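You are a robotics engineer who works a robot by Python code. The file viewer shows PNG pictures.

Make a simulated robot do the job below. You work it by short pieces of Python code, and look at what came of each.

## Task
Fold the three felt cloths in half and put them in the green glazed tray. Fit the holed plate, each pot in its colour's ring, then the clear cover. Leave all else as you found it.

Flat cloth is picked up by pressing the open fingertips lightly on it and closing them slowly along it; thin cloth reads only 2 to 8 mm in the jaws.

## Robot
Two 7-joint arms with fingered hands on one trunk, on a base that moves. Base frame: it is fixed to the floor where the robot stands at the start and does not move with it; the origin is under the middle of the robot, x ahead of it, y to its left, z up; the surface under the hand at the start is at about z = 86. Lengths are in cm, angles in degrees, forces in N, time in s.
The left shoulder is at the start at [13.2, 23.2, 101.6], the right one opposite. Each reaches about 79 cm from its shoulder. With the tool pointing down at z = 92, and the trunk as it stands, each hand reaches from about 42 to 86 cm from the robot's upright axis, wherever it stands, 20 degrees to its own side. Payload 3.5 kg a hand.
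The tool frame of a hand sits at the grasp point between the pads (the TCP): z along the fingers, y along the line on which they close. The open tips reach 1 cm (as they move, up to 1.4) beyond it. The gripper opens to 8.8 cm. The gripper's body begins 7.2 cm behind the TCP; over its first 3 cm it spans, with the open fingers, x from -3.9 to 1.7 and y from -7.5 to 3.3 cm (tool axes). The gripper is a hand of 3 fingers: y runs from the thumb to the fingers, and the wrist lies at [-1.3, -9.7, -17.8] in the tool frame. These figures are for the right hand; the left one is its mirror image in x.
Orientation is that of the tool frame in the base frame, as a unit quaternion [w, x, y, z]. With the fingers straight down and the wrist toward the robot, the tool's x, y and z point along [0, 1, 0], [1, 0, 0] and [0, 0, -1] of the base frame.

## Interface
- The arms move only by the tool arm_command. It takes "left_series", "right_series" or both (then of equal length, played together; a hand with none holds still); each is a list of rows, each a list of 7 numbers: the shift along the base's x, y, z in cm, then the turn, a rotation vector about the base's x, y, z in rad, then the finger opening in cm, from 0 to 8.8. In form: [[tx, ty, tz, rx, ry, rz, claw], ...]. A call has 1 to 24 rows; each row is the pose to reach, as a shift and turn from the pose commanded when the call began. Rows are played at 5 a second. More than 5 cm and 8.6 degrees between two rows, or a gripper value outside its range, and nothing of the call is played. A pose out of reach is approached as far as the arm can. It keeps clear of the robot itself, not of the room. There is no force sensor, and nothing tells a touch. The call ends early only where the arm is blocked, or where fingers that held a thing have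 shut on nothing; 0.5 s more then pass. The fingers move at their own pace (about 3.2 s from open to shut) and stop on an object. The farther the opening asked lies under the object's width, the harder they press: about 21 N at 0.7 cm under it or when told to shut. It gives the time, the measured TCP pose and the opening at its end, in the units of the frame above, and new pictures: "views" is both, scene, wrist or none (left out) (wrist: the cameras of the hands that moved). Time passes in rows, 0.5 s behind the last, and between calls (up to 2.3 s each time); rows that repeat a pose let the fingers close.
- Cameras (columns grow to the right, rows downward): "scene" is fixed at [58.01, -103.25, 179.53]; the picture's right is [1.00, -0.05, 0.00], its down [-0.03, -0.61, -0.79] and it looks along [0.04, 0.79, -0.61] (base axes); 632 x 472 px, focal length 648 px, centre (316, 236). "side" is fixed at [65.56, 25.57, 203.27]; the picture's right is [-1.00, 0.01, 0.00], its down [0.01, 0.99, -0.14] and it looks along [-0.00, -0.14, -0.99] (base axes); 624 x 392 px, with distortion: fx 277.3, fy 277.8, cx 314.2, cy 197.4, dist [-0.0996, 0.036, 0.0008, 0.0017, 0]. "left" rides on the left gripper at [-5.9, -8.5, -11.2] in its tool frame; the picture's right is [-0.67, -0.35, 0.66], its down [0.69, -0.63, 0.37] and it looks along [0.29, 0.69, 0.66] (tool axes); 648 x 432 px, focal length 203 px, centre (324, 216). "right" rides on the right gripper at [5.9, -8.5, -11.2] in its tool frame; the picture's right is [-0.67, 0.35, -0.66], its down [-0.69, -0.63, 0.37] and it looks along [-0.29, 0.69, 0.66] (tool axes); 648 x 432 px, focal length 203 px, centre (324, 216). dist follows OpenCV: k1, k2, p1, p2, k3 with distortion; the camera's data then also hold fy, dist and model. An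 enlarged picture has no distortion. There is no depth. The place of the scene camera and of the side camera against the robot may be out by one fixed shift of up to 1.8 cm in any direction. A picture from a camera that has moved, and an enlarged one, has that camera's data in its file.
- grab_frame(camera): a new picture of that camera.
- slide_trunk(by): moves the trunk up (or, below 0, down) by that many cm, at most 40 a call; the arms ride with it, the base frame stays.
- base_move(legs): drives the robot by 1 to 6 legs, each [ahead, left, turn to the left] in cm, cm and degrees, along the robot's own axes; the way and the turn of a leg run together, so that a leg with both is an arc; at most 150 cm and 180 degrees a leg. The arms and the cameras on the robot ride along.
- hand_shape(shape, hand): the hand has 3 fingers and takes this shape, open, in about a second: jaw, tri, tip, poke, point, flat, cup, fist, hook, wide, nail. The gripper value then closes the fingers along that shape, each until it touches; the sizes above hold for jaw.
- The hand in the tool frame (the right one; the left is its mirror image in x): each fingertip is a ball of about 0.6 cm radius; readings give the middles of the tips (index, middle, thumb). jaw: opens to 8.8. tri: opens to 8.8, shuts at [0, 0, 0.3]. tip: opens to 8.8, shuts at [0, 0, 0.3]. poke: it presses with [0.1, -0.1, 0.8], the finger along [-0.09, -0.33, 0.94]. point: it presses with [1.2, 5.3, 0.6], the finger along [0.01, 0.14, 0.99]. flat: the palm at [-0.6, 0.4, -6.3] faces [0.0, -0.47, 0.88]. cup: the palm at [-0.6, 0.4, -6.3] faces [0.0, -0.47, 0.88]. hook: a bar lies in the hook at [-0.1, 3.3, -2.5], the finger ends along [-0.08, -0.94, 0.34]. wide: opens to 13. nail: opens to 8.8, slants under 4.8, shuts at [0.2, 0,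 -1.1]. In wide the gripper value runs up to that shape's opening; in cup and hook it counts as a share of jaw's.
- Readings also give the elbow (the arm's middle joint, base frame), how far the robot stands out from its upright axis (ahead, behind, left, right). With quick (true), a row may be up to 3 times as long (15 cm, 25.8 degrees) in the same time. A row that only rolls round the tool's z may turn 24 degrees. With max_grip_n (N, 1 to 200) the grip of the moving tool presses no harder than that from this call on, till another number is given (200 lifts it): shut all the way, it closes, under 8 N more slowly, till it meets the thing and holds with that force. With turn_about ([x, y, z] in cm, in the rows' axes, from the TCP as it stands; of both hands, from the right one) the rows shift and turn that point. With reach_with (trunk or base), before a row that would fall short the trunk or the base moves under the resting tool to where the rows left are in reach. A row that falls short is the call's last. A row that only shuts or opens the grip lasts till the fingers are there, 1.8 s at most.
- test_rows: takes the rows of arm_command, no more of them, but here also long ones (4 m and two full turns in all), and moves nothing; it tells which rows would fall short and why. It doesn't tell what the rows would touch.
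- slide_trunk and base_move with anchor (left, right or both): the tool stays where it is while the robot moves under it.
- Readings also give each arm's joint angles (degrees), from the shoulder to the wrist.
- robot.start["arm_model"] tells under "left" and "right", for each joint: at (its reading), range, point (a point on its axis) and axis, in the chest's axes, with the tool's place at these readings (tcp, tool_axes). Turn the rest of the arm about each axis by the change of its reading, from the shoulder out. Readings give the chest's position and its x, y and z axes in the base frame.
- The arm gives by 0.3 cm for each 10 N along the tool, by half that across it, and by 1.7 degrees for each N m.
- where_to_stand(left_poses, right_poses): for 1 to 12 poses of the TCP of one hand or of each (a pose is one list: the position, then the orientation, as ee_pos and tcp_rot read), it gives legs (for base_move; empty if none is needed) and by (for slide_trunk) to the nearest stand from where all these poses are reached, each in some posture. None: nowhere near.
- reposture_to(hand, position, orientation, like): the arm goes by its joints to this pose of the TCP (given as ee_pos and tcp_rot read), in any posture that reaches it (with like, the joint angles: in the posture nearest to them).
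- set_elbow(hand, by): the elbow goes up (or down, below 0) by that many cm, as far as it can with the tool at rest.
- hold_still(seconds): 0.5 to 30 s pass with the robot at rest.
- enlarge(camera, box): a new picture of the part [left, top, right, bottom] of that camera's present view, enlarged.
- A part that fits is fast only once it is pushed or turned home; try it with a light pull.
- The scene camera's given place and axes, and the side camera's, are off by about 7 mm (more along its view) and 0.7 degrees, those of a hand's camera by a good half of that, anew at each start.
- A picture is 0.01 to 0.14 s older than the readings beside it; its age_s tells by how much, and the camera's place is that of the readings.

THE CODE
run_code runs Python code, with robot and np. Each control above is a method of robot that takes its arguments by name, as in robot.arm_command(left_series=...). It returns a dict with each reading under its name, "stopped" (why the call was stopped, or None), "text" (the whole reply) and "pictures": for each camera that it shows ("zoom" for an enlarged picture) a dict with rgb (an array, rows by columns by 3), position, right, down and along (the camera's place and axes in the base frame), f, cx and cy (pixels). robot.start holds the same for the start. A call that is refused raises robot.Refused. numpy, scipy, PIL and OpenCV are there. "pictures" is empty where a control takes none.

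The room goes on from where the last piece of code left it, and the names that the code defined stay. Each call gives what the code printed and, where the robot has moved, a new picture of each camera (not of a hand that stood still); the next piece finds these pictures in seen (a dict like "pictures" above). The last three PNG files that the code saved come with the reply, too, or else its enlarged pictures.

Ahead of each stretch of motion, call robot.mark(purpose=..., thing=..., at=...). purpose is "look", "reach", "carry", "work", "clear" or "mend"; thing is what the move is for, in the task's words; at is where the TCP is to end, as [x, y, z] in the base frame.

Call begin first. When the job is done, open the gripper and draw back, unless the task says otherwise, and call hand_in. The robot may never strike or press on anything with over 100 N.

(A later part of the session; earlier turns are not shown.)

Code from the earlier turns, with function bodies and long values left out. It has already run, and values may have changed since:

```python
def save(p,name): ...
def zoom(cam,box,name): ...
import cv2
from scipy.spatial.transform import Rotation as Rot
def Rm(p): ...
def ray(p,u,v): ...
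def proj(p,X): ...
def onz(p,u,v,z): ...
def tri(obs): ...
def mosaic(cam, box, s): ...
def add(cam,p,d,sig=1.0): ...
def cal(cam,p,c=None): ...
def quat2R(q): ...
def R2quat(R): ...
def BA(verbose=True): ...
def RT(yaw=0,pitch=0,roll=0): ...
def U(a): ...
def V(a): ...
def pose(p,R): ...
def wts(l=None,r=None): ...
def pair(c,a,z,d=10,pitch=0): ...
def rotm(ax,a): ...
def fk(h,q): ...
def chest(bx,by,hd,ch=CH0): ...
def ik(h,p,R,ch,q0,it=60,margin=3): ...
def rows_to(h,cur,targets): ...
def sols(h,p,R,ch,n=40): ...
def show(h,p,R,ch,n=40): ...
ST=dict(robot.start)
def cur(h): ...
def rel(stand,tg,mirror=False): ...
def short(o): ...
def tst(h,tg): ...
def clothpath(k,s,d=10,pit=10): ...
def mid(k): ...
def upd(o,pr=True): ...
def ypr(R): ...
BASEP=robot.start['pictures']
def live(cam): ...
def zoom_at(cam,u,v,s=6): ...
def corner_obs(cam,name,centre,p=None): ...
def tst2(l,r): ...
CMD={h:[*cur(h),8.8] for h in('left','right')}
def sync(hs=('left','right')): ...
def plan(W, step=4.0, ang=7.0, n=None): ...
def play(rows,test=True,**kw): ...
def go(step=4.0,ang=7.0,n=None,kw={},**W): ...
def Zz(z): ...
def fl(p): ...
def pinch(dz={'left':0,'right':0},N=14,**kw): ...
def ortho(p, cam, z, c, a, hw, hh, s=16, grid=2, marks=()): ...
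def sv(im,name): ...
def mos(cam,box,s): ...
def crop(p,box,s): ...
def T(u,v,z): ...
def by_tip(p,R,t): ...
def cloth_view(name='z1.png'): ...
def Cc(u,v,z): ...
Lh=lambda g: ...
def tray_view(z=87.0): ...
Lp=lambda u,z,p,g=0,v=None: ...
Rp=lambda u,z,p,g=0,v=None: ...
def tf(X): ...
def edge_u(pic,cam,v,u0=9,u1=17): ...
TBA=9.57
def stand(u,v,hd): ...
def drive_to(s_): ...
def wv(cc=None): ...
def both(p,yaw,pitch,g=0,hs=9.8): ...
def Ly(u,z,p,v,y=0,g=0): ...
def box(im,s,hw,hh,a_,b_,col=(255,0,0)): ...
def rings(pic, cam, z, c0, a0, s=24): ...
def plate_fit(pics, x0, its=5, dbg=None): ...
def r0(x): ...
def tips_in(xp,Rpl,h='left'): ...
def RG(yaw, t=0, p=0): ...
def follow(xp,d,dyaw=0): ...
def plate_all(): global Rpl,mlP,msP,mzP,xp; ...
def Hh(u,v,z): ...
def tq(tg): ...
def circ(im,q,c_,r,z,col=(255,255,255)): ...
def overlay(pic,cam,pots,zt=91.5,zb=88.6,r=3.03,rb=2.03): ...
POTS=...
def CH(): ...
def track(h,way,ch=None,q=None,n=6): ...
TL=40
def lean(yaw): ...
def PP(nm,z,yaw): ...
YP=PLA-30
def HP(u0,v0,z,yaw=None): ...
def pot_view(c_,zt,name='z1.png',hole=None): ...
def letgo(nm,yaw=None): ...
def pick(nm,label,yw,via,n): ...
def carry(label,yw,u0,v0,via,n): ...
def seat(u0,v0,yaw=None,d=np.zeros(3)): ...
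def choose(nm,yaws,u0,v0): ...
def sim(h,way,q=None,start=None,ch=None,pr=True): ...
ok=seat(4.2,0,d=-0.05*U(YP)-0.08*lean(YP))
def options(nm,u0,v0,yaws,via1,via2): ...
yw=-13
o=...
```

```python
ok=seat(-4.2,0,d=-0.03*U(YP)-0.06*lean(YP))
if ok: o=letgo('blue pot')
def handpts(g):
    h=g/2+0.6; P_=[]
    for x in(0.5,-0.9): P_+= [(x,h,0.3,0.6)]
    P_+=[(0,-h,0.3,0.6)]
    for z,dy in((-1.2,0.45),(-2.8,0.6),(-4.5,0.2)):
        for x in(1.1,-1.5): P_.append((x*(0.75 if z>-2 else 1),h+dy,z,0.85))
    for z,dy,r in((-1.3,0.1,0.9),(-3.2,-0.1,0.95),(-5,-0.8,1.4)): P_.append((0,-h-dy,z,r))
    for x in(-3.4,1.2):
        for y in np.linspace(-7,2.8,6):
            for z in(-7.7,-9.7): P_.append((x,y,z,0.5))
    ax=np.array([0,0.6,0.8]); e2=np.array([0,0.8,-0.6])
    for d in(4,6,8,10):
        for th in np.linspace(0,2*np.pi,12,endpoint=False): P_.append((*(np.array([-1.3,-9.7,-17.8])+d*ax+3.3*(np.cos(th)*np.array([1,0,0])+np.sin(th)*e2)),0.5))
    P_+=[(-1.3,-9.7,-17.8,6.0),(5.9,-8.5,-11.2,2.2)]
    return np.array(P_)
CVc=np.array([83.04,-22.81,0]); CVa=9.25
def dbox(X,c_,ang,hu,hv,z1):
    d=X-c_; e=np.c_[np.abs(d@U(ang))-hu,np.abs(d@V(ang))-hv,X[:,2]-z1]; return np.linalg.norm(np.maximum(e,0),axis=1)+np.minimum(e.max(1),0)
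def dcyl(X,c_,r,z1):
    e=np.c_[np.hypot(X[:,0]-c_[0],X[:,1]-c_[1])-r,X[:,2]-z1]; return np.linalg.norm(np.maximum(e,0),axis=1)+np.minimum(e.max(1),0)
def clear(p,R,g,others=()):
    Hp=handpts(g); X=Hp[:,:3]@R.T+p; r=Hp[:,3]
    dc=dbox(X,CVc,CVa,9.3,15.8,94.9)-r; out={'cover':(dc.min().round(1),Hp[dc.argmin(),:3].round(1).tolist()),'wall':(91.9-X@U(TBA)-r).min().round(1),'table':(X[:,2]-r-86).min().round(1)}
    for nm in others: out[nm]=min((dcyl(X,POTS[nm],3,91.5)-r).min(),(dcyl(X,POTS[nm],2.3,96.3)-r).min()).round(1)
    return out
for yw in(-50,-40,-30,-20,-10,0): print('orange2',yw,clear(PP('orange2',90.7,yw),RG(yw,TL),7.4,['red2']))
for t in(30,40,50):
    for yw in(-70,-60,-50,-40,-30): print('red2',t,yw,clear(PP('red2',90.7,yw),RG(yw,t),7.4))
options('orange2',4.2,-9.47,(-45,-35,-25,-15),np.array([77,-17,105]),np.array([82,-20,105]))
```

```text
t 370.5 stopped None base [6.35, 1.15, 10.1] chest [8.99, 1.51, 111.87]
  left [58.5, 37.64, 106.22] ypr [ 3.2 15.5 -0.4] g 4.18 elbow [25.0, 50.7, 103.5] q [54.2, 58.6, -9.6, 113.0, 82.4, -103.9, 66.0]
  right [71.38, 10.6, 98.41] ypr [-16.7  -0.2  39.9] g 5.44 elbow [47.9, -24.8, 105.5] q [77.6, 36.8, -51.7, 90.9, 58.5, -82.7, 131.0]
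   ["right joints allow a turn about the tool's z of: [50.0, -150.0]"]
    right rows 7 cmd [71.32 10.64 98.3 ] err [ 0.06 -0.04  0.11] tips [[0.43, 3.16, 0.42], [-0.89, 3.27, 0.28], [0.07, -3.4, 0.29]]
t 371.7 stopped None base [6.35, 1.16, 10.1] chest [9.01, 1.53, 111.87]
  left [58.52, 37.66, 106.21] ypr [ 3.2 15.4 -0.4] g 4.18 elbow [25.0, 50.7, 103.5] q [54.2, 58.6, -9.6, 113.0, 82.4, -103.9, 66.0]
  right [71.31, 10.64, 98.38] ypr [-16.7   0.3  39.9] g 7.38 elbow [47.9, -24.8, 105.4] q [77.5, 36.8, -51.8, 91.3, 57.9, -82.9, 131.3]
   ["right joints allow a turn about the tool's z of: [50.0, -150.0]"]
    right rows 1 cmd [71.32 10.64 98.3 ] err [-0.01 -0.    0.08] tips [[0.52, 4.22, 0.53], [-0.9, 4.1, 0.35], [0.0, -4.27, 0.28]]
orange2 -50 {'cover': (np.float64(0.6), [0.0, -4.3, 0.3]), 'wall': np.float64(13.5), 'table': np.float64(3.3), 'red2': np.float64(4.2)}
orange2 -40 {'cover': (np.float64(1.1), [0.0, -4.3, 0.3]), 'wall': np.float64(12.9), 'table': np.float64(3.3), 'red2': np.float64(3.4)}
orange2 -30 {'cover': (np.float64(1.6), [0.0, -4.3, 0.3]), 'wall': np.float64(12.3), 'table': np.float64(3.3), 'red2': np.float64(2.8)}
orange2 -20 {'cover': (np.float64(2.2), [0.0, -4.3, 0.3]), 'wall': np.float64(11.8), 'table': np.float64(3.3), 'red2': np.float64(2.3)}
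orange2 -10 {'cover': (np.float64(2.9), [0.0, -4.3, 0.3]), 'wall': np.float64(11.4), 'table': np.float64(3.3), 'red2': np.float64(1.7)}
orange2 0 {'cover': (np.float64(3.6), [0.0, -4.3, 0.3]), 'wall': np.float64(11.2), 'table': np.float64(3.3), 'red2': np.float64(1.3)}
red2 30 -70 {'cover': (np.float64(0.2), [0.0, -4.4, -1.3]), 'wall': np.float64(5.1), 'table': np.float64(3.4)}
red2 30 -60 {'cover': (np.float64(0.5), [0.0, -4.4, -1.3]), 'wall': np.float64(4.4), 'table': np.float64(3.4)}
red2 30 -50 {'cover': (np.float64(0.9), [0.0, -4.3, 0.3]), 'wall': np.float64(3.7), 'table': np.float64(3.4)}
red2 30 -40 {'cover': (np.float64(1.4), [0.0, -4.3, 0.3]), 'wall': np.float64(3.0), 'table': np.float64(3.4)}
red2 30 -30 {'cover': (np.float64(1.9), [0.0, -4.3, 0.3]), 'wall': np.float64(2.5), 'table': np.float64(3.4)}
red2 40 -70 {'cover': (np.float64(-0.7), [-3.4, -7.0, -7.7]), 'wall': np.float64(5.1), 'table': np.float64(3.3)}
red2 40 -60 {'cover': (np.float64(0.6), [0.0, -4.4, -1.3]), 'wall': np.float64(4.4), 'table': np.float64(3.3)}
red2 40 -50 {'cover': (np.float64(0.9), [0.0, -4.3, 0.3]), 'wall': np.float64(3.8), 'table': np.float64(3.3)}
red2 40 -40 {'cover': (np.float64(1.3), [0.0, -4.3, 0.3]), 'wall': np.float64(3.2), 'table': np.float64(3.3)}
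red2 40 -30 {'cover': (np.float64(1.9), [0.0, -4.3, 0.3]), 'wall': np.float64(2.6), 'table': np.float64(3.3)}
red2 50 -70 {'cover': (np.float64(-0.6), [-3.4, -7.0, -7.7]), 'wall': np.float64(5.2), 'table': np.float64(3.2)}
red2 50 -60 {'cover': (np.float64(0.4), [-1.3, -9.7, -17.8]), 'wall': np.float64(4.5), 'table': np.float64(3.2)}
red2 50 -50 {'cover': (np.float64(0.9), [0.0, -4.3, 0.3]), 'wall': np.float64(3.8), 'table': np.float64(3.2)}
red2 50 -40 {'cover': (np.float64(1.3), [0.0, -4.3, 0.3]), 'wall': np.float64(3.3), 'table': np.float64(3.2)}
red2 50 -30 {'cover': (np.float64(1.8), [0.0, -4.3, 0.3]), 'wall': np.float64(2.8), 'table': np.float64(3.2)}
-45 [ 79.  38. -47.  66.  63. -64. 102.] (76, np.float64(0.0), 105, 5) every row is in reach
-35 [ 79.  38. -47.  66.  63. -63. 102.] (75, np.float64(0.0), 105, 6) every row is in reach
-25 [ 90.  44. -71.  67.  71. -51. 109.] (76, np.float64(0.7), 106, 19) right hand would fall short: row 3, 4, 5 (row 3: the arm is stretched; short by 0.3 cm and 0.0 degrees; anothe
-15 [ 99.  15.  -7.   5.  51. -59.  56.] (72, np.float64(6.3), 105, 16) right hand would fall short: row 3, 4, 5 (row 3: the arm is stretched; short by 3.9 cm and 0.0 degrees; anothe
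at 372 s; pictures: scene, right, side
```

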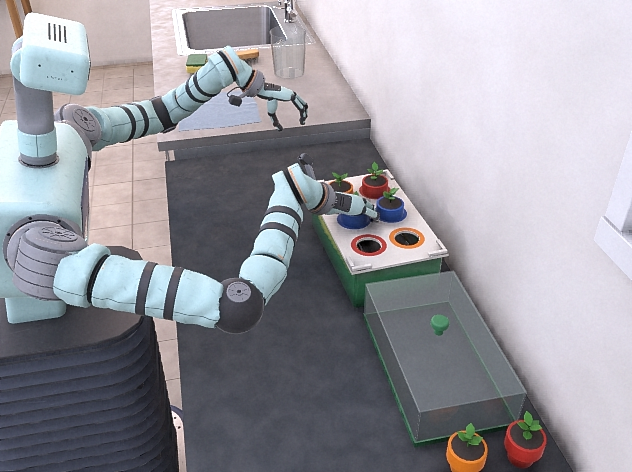

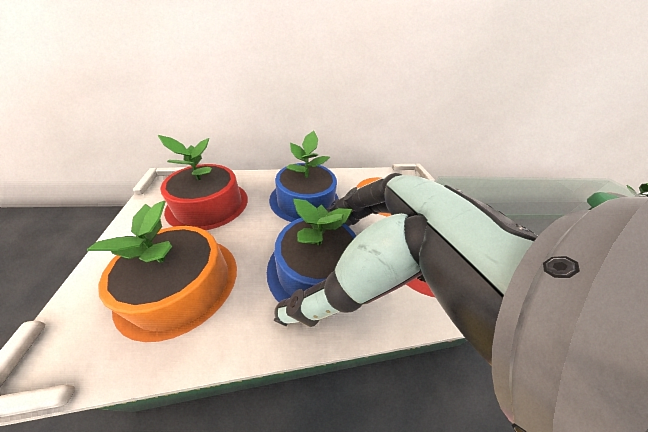

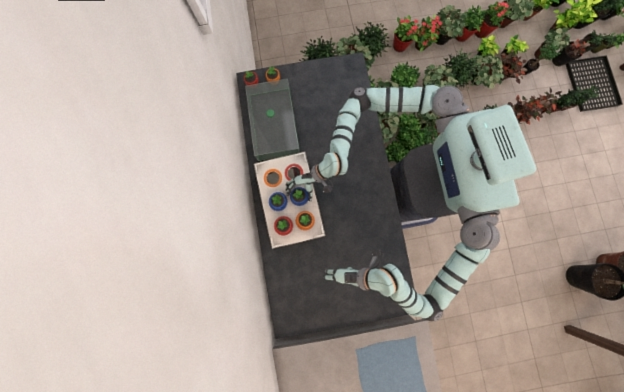

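```python
yw=-37
o=pick('orange2','orange pot',yw,[(np.array([77,-20,104.5]),RG(-27,TL),7.4)],[3,6,7,5])
if o and not o['stopped'] and 5.0<ST['right_gripper_width']<6.2:
    o=carry('orange pot into the far orange ring',yw,4.2,-9.47,[(np.array([82,-41,103.2]),RG(yw,TL),0),(np.array([80,-20,105.3]),RG(-26,TL),0)],[3,3,5,6,3])
```

```text
t 377.5 stopped None base [6.35, 1.15, 10.1] chest [9.0, 1.37, 111.87]
  left [58.54, 37.51, 106.24] ypr [ 3.2 15.4 -0.3] g 4.18 elbow [25.1, 50.7, 103.5] q [54.2, 58.6, -9.6, 113.0, 82.4, -103.9, 65.9]
  right [83.65, -43.89, 91.37] ypr [-36.8  -0.2  39.9] g 7.63 elbow [40.3, -40.8, 105.3] q [55.5, 64.3, -25.4, 40.5, 94.6, -47.0, 46.6]
   ["right joints allow a turn about the tool's z of: [40.0, -20.0]"]
    right rows 23 cmd [ 83.61 -43.85  91.3 ] err [ 0.04 -0.04  0.07] tips [[0.52, 4.4, 0.3], [-0.97, 4.44, 0.32], [0.06, -4.55, 0.34]]
t 379.3 stopped None base [6.35, 1.15, 10.1] chest [9.01, 1.37, 111.87]
  left [58.55, 37.51, 106.24] ypr [ 3.2 15.4 -0.3] g 4.18 elbow [25.0, 50.7, 103.5] q [54.2, 58.6, -9.6, 113.0, 82.4, -103.9, 65.9]
  right [83.65, -43.84, 90.74] ypr [-37.4   0.   40.2] g 5.4 elbow [40.1, -40.8, 104.9] q [54.6, 64.1, -25.5, 41.1, 93.7, -45.3, 47.1]
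   ["right joints allow a turn about the tool's z of: [40.0, -20.0]"]
    right rows 2 cmd [ 83.61 -43.85  90.7 ] err [0.04 0.01 0.04] tips [[0.49, 3.11, 0.31], [-0.98, 3.31, 0.32], [0.0, -3.39, 0.24]]
t 384.6 stopped None base [6.35, 1.16, 10.1] chest [9.08, 1.52, 111.8]
  left [58.54, 37.64, 106.2] ypr [ 3.2 15.4 -0.4] g 4.18 elbow [25.1, 50.8, 103.5] q [54.3, 58.7, -9.6, 113.1, 82.6, -104.0, 66.1]
  right [81.68, 3.32, 102.53] ypr [-16.9   0.4  40. ] g 5.29 elbow [48.4, -25.4, 108.71] q [82.6, 39.9, -46.3, 68.6, 67.0, -68.9, 103.7]
   ["right joints allow a turn about the tool's z of: [50.0, -40.0]"]
    right rows 21 cmd [ 81.68   3.29 102.6 ] err [ 0.    0.03 -0.07] tips [[0.49, 3.11, 0.31], [-0.98, 3.28, 0.29], [0.06, -3.42, 0.4]]
pot-hole [  0.     0.03 102.53]
at 385 s; pictures: scene, right, side, z1.png, z2.png, z3.png
```

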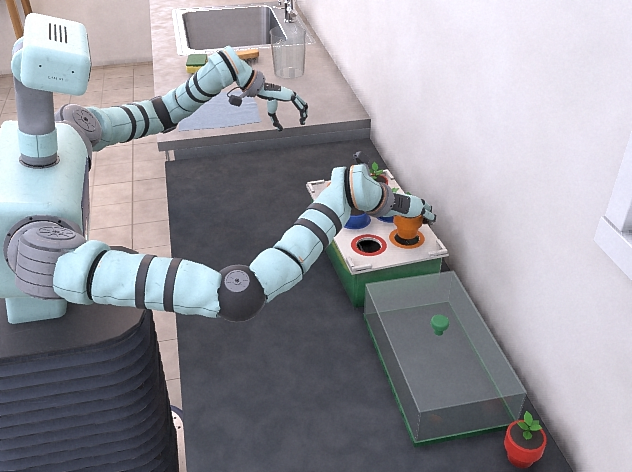

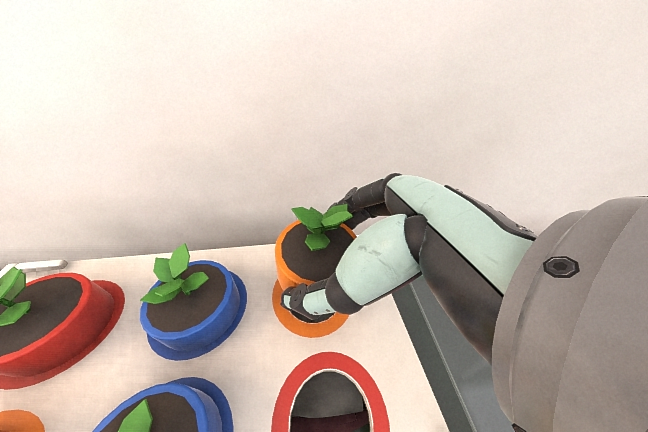

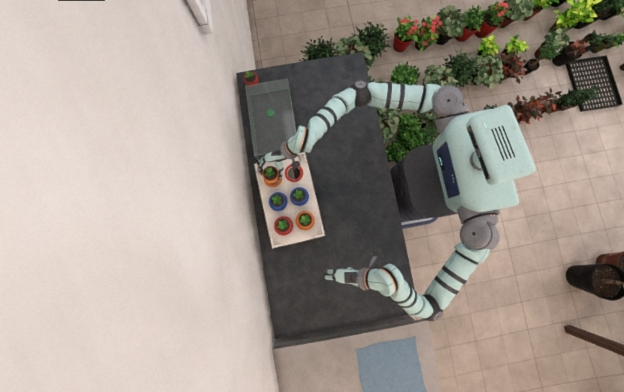

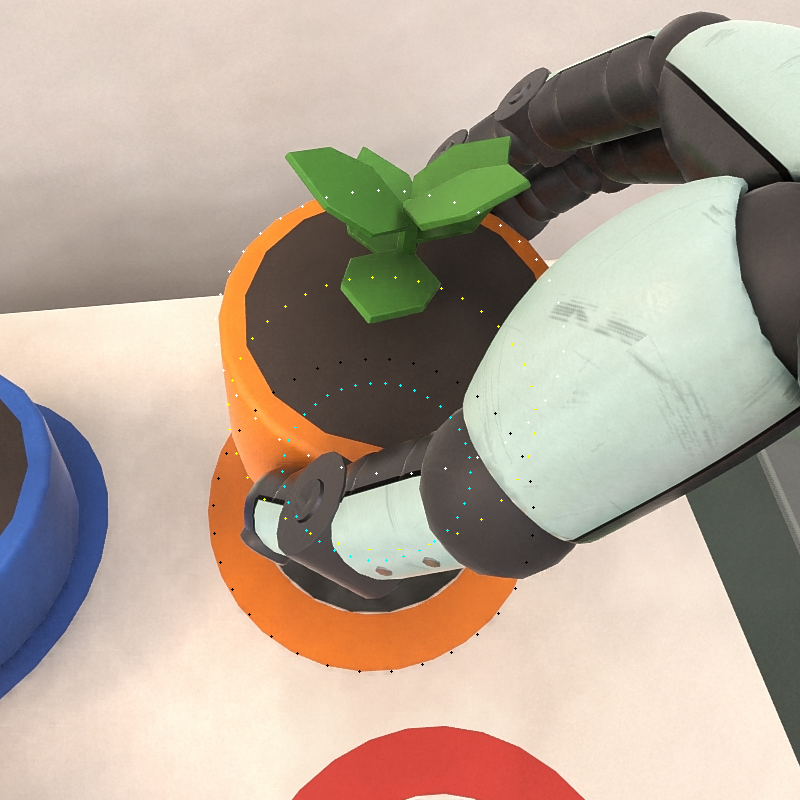

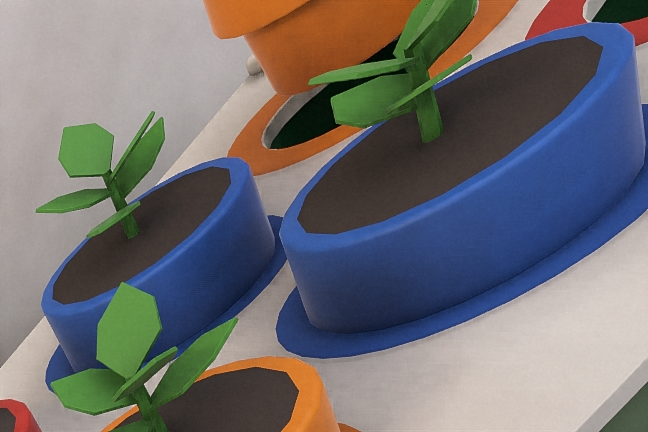

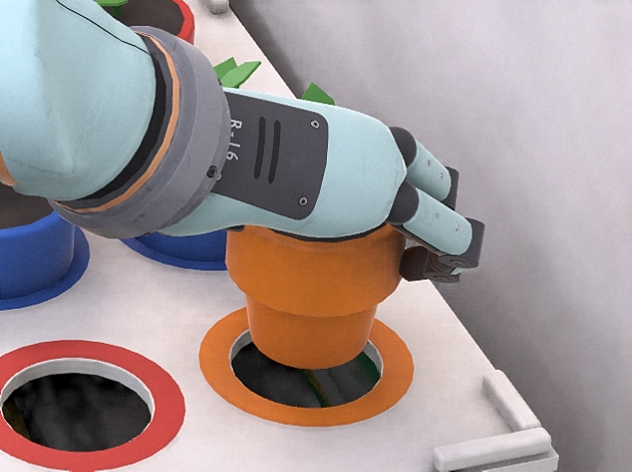

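```python
ok=seat(4.2,-9.47,d=-0.03*U(YP)-0.07*lean(YP))
if ok: o=letgo('orange pot')
def CHd(d):
    # chest pose with the trunk moved by d from now (from the two heights seen)
    k=-d/9.7; bx,by,hd=ST['robot x, y, heading']; x=2.7+4.65*k; z=111.85-10.95*k; tl=10.2+9.0*k
    return (np.array([bx,by,0])+x*U(hd)+Zz(z),(Rot.from_euler('z',hd,degrees=True)*Rot.from_euler('y',tl,degrees=True)).as_matrix())
print(CHd(0)[0],CH()[0],np.abs(CHd(0)[1]-CH()[1]).max())
p=cur('right')[0]
for d in(-10,-12,-14):
    for yw in(-45,-50,-55):
        mid=np.array([83,-37,99.5-d]); Rm_=RG(-42,TL)
        r=sim('right',[(p+3*lean(YP)+Zz(5.5),RG(YP,TL)),(mid,Rm_)],pr=False); q=r[0]; e0=r[2]
        for k in range(1,7): q,e,pts=ik('right',mid+Zz(d*k/6),Rm_,CHd(d*k/6),q)
        Pg=PP('red2',90.7,yw)
        r=sim('right',[(Pg+Zz(8.3)+0.8*lean(yw),RG(yw,TL)),(Pg,RG(yw,TL))],q=q,start=(mid+Zz(d),Rm_),ch=CHd(d),pr=False)
        r2=sim('right',[(Pg+Zz(6),RG(yw,TL)),(np.array([88,-39,103.5]),RG(yw,TL)),(np.array([76,-18,105]),RG(-30,TL)),(HP(-4.2,-9.47,104),RG(YP,TL)),(HP(-4.2,-9.47,98.3),RG(YP,TL))],q=r[0],start=(Pg,RG(yw,TL)),ch=CHd(d),pr=False)
        print(d,yw,e0,r[0].round(0),r[1:],'|',r2[0].round(0),r2[1:])
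```

```text
t 386.5 stopped None base [6.35, 1.15, 10.1] chest [9.05, 1.51, 111.81]
  left [58.52, 37.64, 106.22] ypr [ 3.2 15.4 -0.4] g 4.18 elbow [25.0, 50.8, 103.5] q [54.3, 58.7, -9.6, 113.1, 82.6, -104.0, 66.1]
  right [81.62, 3.36, 98.33] ypr [-16.9  -0.1  39.8] g 5.18 elbow [48.0, -25.5, 106.6] q [78.8, 38.6, -47.0, 68.2, 63.2, -64.9, 103.5]
   ["right joints allow a turn about the tool's z of: [50.0, -30.0]"]
    right rows 7 cmd [81.67  3.36 98.3 ] err [-0.05 -0.    0.03] tips [[0.49, 3.11, 0.31], [-0.97, 3.36, 0.25], [-0.03, -3.48, 0.19]]
t 387.6 stopped None base [6.35, 1.15, 10.1] chest [9.06, 1.52, 111.81]
  left [58.53, 37.64, 106.2] ypr [ 3.2 15.4 -0.4] g 4.18 elbow [25.1, 50.8, 103.5] q [54.3, 58.7, -9.6, 113.1, 82.6, -104.0, 66.1]
  right [81.67, 3.36, 98.35] ypr [-16.9  -0.1  39.8] g 7.27 elbow [48.0, -25.5, 106.6] q [78.8, 38.6, -47.0, 68.1, 63.2, -64.9, 103.4]
   ["right joints allow a turn about the tool's z of: [50.0, -30.0]"]
    right rows 1 cmd [81.67  3.36 98.3 ] err [ 0.   -0.    0.05] tips [[0.5, 4.2, 0.27], [-0.87, 4.17, 0.4], [0.01, -4.4, 0.17]]
[  9.01   1.62 111.85] [  9.06   1.52 111.81] 0.002495161603678797
-10 -45 0.0 [ 95.  61. -44.  11.  97. -51.  47.] (85, np.float64(1.0), 102, 16) | [ 125.   22.   -5.    5.   62. -103.   74.] (66, np.float64(13.7), 103, 7)
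-10 -50 0.0 [ 90.  62. -34.  20.  80. -54.  62.] (85, np.float64(0.3), 101, 21) | [ 125.   22.   -5.    5.   62. -103.   74.] (62, np.float64(13.7), 102, 6)
-10 -55 0.0 [ 87.  63. -34.  29.  72. -56.  77.] (85, np.float64(0.0), 100, 16) | [ 89.  59. -41. 105.  81. -93. 129.] (84, np.float64(0.0), 100, 12)
-12 -45 0.0 [ 95.  65. -38.  19.  91. -57.  53.] (87, np.float64(0.6), 100, 17) | [ 129.   23.   -5.    5.   63. -108.   77.] (64, np.float64(13.8), 101, 6)
-12 -50 0.0 [102.  59. -28.   5.  76. -55.  51.] (87, np.float64(0.6), 100, 24) | [ 129.   23.   -5.    5.   63. -108.   77.] (61, np.float64(13.8), 103, 3)
-12 -55 0.0 [ 87.  67. -33.  35.  73. -61.  81.] (87, np.float64(0.0), 98, 13) | [ 94.  60. -40. 106.  85. -97. 131.] (85, np.float64(0.0), 98, 8)
-14 -45 0.0 [106.  62. -31.   5.  85. -60.  45.] (89, np.float64(0.5), 99, 19) | [ 134.   24.   -5.    5.   64. -112.   80.] (65, np.float64(13.8), 102, 6)
-14 -50 0.0 [ 90.  70. -30.  35.  78. -64.  73.] (89, np.float64(0.0), 97, 18) | [  98.   62.  -39.  106.   89. -100.  132.] (86, np.float64(0.0), 97, 9)
-14 -55 0.0 [ 89.  71. -32.  40.  74. -65.  84.] (89, np.float64(0.0), 96, 12) | [  98.   61.  -39.  106.   89. -100.  132.] (85, np.float64(0.0), 97, 7)
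at 388 s; pictures: scene, right, side
```

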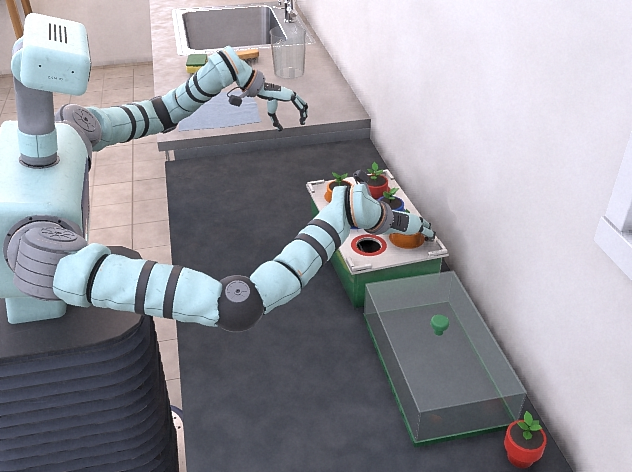

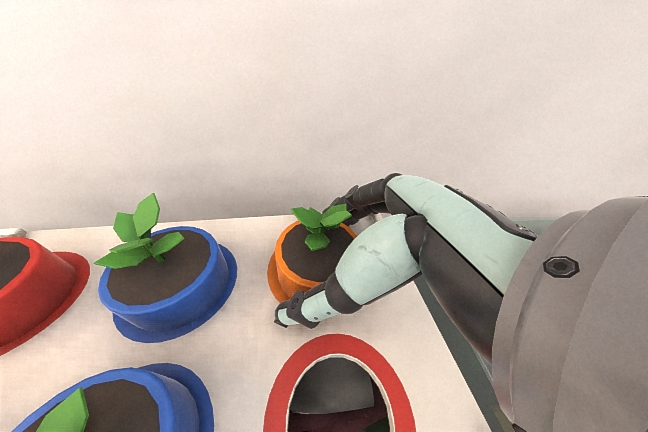

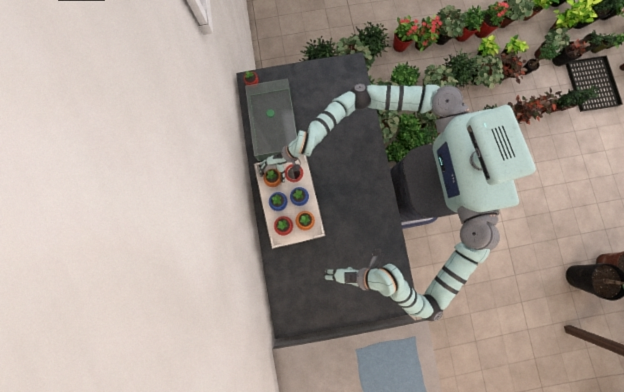

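```python
yw=-54; d=-13
Pg=PP('red2',90.7,yw)+0.1*U(yw)
robot.mark(purpose="reach",thing="red pot",at=[float(x) for x in Pg])
P_=CMD['right'][0].copy(); mid=np.array([83.5,-38.5,99.8-d])
o=go(right=[(P_+3*lean(YP)+Zz(5.5),RG(YP,TL),7.3),(np.array([80,-19,110]),RG(-33,TL),7.1),(mid,RG(-48,TL),7.1)],n=[3,6,6])
if o and not o['stopped']:
    o=upd(robot.slide_trunk(by=d,anchor='left')); sync()
    print(tst('right',[(Pg+Zz(7.8)+0.8*lean(yw),RG(yw,TL),7.1),(Pg+Zz(4),RG(yw,TL),7.1),(Pg,RG(yw,TL),7.1),(Pg+Zz(6),RG(yw,TL),7.1),(np.array([88,-40.5,103]),RG(yw,TL),7.1),(np.array([76,-18,105]),RG(-30,TL),7.1),(HP(-4.2,-9.47,104),RG(YP,TL),7.1),(HP(-4.2,-9.47,98.3),RG(YP,TL),7.1)]))
```

```text
t 391.1 stopped None base [6.35, 1.15, 10.1] chest [9.04, 1.37, 111.84]
  left [58.56, 37.51, 106.23] ypr [ 3.3 15.4 -0.3] g 4.18 elbow [25.1, 50.7, 103.5] q [54.2, 58.6, -9.6, 113.0, 82.4, -103.9, 66.0]
  right [83.51, -38.59, 112.76] ypr [-47.9  -0.5  40.2] g 7.13 elbow [41.0, -41.1, 114.8] q [76.7, 74.4, -33.6, 58.6, 83.8, -75.6, 92.3]
   ["right joints allow a turn about the tool's z of: [40.0, -70.0]"]
    right rows 15 cmd [ 83.5 -38.5 112.8] err [ 0.01 -0.09 -0.04] tips [[0.5, 4.12, 0.37], [-0.82, 4.09, 0.37], [-0.01, -4.3, 0.29]]
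t 393.7 stopped None base [6.35, 1.15, 10.1] chest [15.25, 2.49, 96.81]
  left [58.5, 37.56, 106.36] ypr [ 3.3 15.4 -0.3] g 4.18 elbow [31.3, 53.0, 100.1] q [91.0, 76.4, -12.3, 110.4, 113.9, -122.4, 81.3]
  right [83.47, -38.63, 99.98] ypr [-48.2  -0.1  40.1] g 7.13 elbow [42.9, -43.8, 98.4] q [72.6, 86.2, -14.2, 75.4, 88.3, -86.5, 100.9]
every row is in reach
at 394 s; pictures: scene, right, side
```

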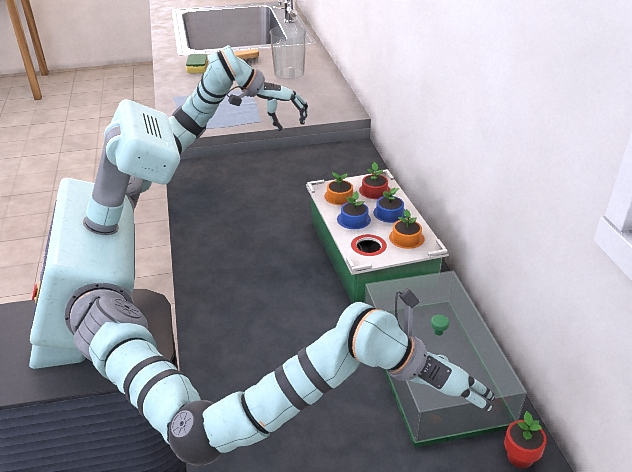

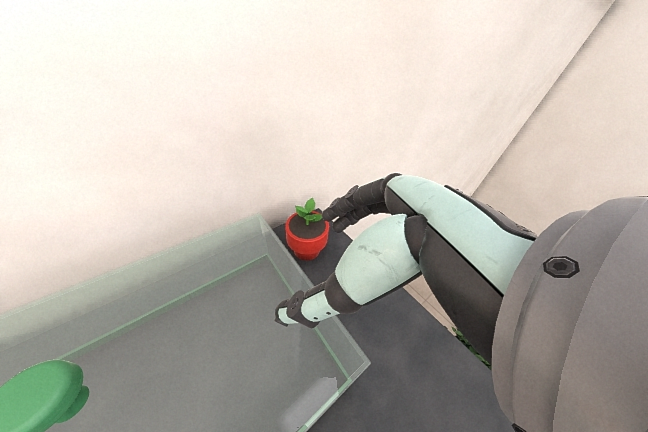

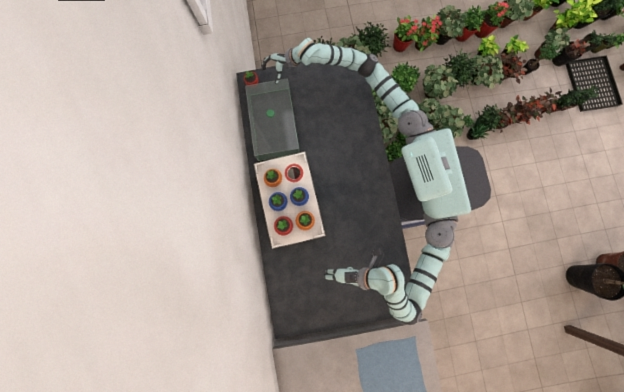

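```python
mr=mosaic('right',[220,180,400,400],4); im=overlay(mr,'right',[POTS['red2']],zb=88.8,r=2.97); q=cal('right',mr)
def cover_lines(im,q,c_,ang,zs,hu=9.1,hv=15.6,col=(255,0,0)):
    for z in zs:
        C=[c_+a_*U(ang)+b_*V(ang)+Zz(z) for a_,b_ in((hu,hv),(hu,-hv),(-hu,-hv),(-hu,hv),(hu,hv))]
        for i in range(4):
            X=np.linspace(C[i],C[i+1],40); X=X[((X-q['position'])@q['along'])>1]
            if len(X):
                for a_ in proj(q,X): cv2.circle(im,(int(a_[0]),int(a_[1])),1,col,-1)
    return im
sv(cover_lines(im,q,CVc,CVa,(86,94.85)),'z1.png')
sim('right',[(Pg+Zz(8)+0.8*lean(yw),RG(yw,TL)),(Pg,RG(yw,TL)),(Pg+Zz(6),RG(yw,TL)),(np.array([88,-40.5,103]),RG(yw,TL)),(np.array([76,-18,105]),RG(-30,TL)),(HP(-4.2,-9.47,104),RG(YP,TL)),(HP(-4.2,-9.47,98.3),RG(YP,TL))])
print(clear(Pg,RG(yw,TL),7.1))
```

```text
[ 93. -43.  99.] e 0.0 q [103.  66. -24.  27.  68. -73.  75.] elbow [ 51. -34. 102.] wrist [ 77. -43. 111.]
   [ 93. -43.  91.] e 0.0 q [ 88.  67. -23.  37.  69. -66.  80.] elbow [ 50. -36.  96.] wrist [ 78. -42. 104.]
   [ 93. -43.  97.] e 0.0 q [100.  65. -24.  27.  67. -70.  75.] elbow [ 51. -34. 100.] wrist [ 77. -42. 109.]
   [ 88. -40. 103.] e 0.0 q [ 93.  75. -20.  54.  76. -90.  95.] elbow [ 48. -39. 100.] wrist [ 72. -40. 116.]
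   [ 76 -18 105] e 0.0 q [  88.   78.  -20.   99.  100. -106.  122.] elbow [ 47. -40.  99.] wrist [ 61. -24. 118.]
   [ 74.   1. 104.] e 0.0 q [ 102.   56.  -33.   99.   94. -110.  131.] elbow [ 54. -29.  99.] wrist [ 61.  -8. 117.]
   [74.  1. 98.] e 0.0 q [  94.   56.  -33.  105.   87. -105.  132.] elbow [ 53. -31.  96.] wrist [ 61.  -8. 111.]
{'cover': (np.float64(1.0), [0.0, -4.1, 0.3]), 'wall': np.float64(4.1), 'table': np.float64(3.3)}
at 394 s; pictures: z1.png
```

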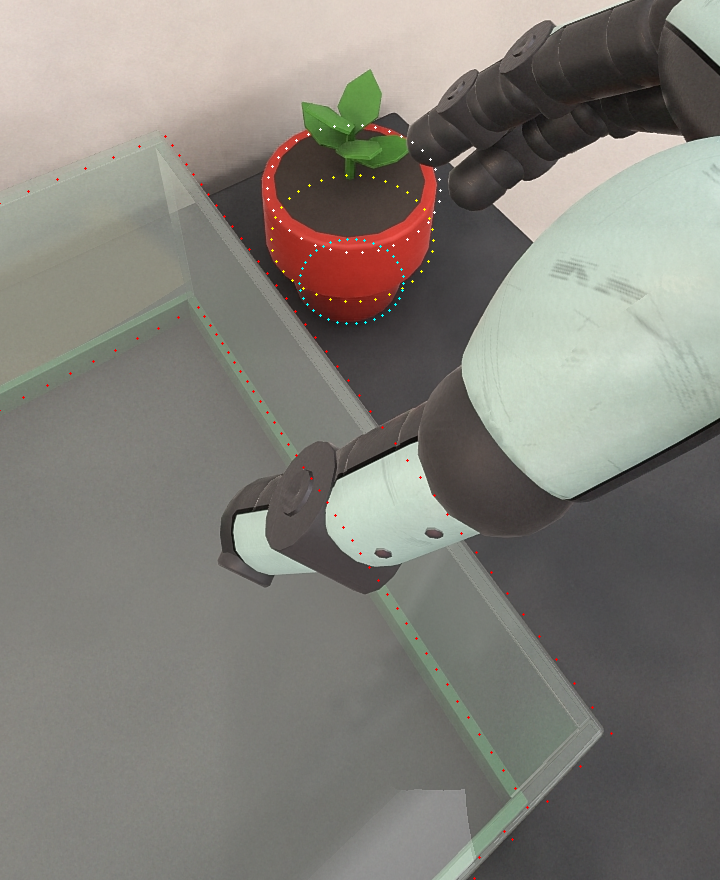

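```python
POTS['red2']=(93.33,-42.38); Pg=PP('red2',90.7,yw)+0.08*U(yw)
o=go(right=[(Pg+Zz(8)+1.5*lean(yw),RG(yw,TL),7.1),(Pg+Zz(5)+0.2*lean(yw),RG(yw,TL),7.1),(Pg+Zz(0.6),RG(yw,TL),7.1)],n=[4,3,4])
if o and not o['stopped']:
    sync(['right']); o=go(right=[(Pg,RG(yw,TL),6.9),(Pg,RG(yw,TL),0)],n=[1,1],kw=dict(max_grip_n=8))
if o and not o['stopped'] and 5.0<ST['right_gripper_width']<6.2:
    o=carry('red pot into the near red ring',yw,-4.2,-9.47,[(np.array([88.5,-41,102.6]),RG(yw,TL),0),(np.array([77,-20,105]),RG(-32,TL),0)],[4,3,6,6,3])
```

```text
t 397.1 stopped None base [6.35, 1.15, 10.1] chest [15.33, 2.51, 96.79]
  left [58.55, 37.55, 106.24] ypr [ 3.2 15.4 -0.4] g 4.18 elbow [31.3, 53.0, 100.0] q [90.9, 76.4, -12.2, 110.5, 113.9, -122.4, 81.3]
  right [93.34, -42.41, 91.17] ypr [-53.9   0.   39.7] g 7.06 elbow [50.1, -36.4, 96.3] q [87.4, 67.3, -21.5, 38.9, 68.4, -68.1, 80.6]
   ["right joints allow a turn about the tool's z of: [20.0, -50.0]"]
    right rows 11 cmd [ 93.3 -42.5  91.3] err [ 0.04  0.09 -0.13] tips [[0.5, 4.17, 0.23], [-0.82, 4.09, 0.37], [-0.03, -4.24, 0.27]]
t 398.7 stopped None base [6.35, 1.15, 10.1] chest [15.33, 2.5, 96.79]
  left [58.56, 37.55, 106.23] ypr [ 3.2 15.4 -0.4] g 4.18 elbow [31.3, 53.0, 100.0] q [90.9, 76.4, -12.2, 110.5, 113.9, -122.4, 81.3]
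  right [93.27, -42.48, 90.68] ypr [-53.9  -0.2  40.3] g 5.47 elbow [49.9, -36.7, 95.8] q [85.8, 67.6, -21.0, 40.0, 68.7, -67.3, 81.1]
   ["right joints allow a turn about the tool's z of: [20.0, -50.0]"]
    right rows 2 cmd [ 93.3 -42.5  90.7] err [-0.03  0.02 -0.02] tips [[0.51, 3.19, 0.34], [-0.86, 3.31, 0.31], [0.09, -3.46, 0.26]]
t 404.3 stopped None base [6.35, 1.15, 10.1] chest [15.29, 2.59, 96.85]
  left [58.56, 37.64, 106.2] ypr [ 3.2 15.4 -0.4] g 4.18 elbow [31.2, 53.0, 100.0] q [90.7, 76.4, -12.2, 110.5, 113.8, -122.3, 81.3]
  right [73.52, 1.38, 102.51] ypr [-16.8  -0.3  40.2] g 5.47 elbow [53.3, -30.2, 99.0] q [100.6, 57.7, -33.7, 102.1, 93.1, -108.3, 132.3]
   ["right joints allow a turn about the tool's z of: [40.0, -160.0]"]
    right rows 22 cmd [ 73.5    1.36 102.6 ] err [ 0.02  0.02 -0.09] tips [[0.55, 3.2, 0.21], [-0.86, 3.32, 0.27], [0.09, -3.46, 0.26]]
pot-hole [  0.02   0.02 102.51]
at 404 s; pictures: scene, right, side, z1.png, z2.png, z3.png
```

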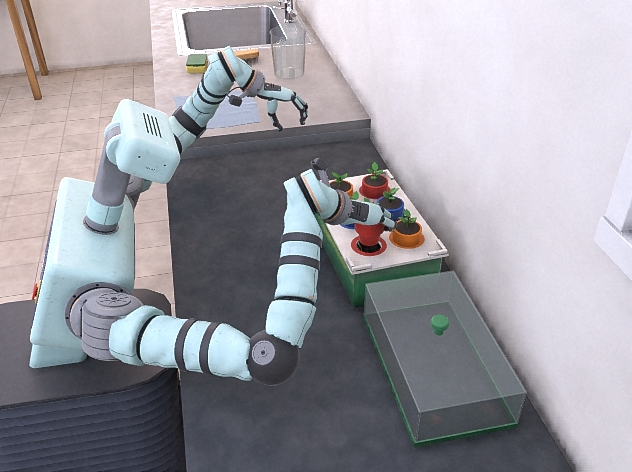

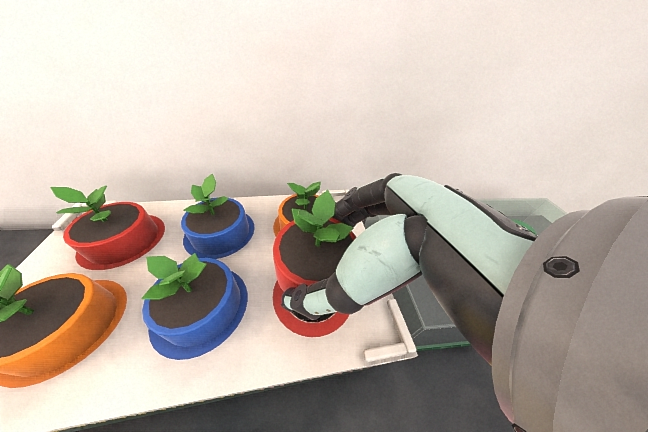

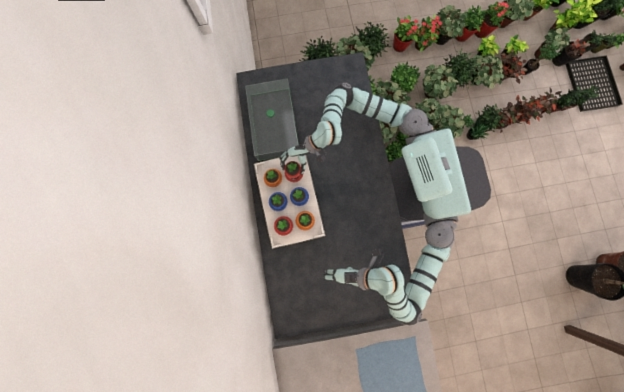

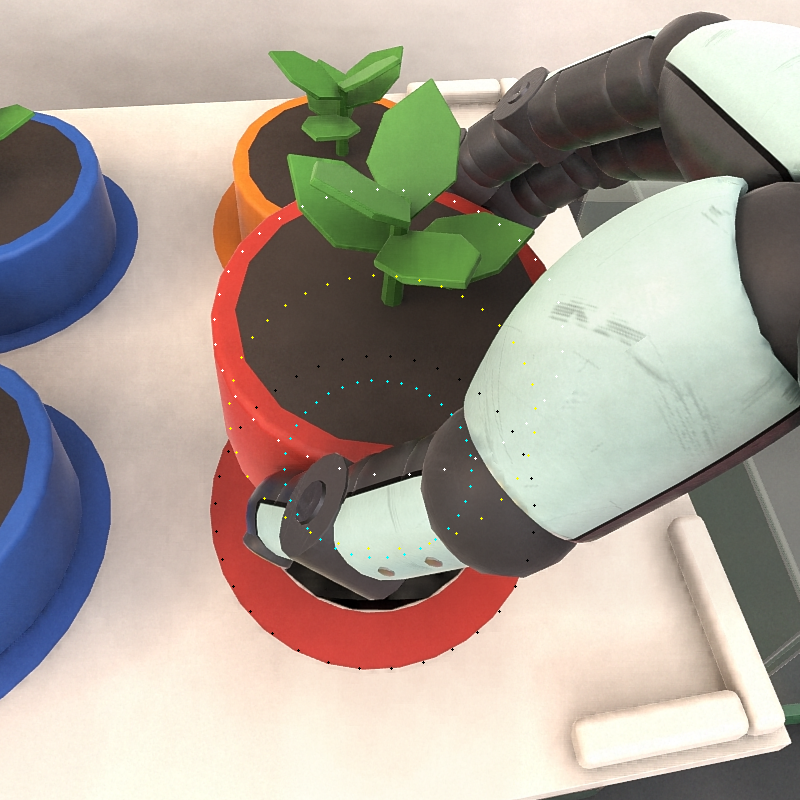

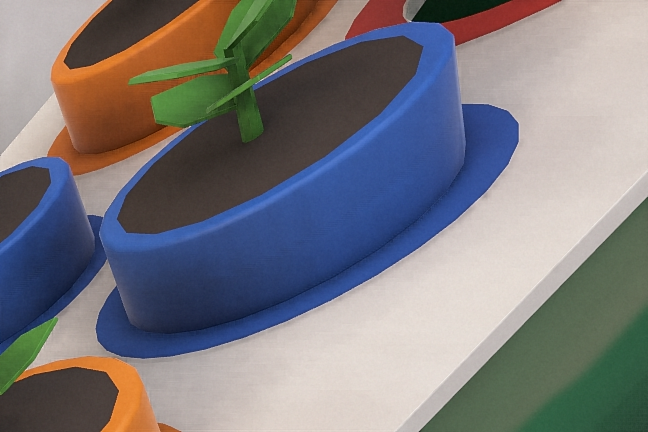

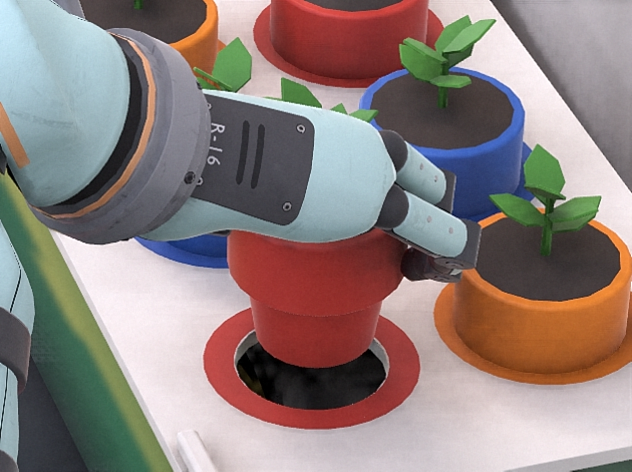

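```python
ok=seat(-4.2,-9.47)
if ok: o=letgo('red pot')
msC=mosaic('scene',[355,262,535,452],5); u,v=proj(cal('side',BASEP['side']),CVc+Zz(92))[0]; mzC=mosaic('side',[int(u-36),int(v-48),int(u+36),int(v+48)],6)
im=cover_lines(np.ascontiguousarray(msC['rgb']).copy(),cal('scene',msC),CVc,CVa,(86,94.85)); sv(im,'z1.png')
sv(box(ortho(mzC,'side',94.85,CVc,CVa,18,11.5,s=26,grid=1),26,18,11.5,15.6,9.1),'z2.png')
zk=zoom_at('scene',440,324,6); save(zk,'z3.png')
```

```text
t 406.0 stopped None base [6.35, 1.15, 10.1] chest [15.28, 2.58, 96.85]
  left [58.55, 37.63, 106.2] ypr [ 3.2 15.4 -0.4] g 4.18 elbow [31.2, 53.0, 100.1] q [90.7, 76.4, -12.2, 110.5, 113.8, -122.3, 81.3]
  right [73.5, 1.3, 98.34] ypr [-16.7   0.3  39.8] g 5.47 elbow [52.9, -31.3, 96.5] q [94.6, 58.1, -34.1, 106.5, 87.7, -104.6, 132.3]
   ["right joints allow a turn about the tool's z of: [40.0, -170.0]"]
    right rows 7 cmd [73.5   1.36 98.3 ] err [-0.   -0.06  0.04] tips [[0.55, 3.2, 0.21], [-0.86, 3.32, 0.27], [0.09, -3.46, 0.26]]
t 407.2 stopped None base [6.35, 1.15, 10.1] chest [15.27, 2.59, 96.86]
  left [58.55, 37.64, 106.2] ypr [ 3.2 15.4 -0.4] g 4.18 elbow [31.2, 53.0, 100.0] q [90.7, 76.4, -12.2, 110.5, 113.8, -122.3, 81.3]
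  right [73.49, 1.31, 98.39] ypr [-16.7   0.3  39.8] g 7.34 elbow [52.9, -31.3, 96.5] q [94.7, 58.1, -34.1, 106.5, 87.8, -104.6, 132.3]
   ["right joints allow a turn about the tool's z of: [40.0, -170.0]"]
    right rows 1 cmd [73.5   1.36 98.3 ] err [-0.01 -0.05  0.09] tips [[0.43, 4.18, 0.19], [-0.85, 4.17, 0.24], [0.05, -4.47, 0.28]]
at 407 s; pictures: scene, right, side, z1.png, z2.png, z3.png
```

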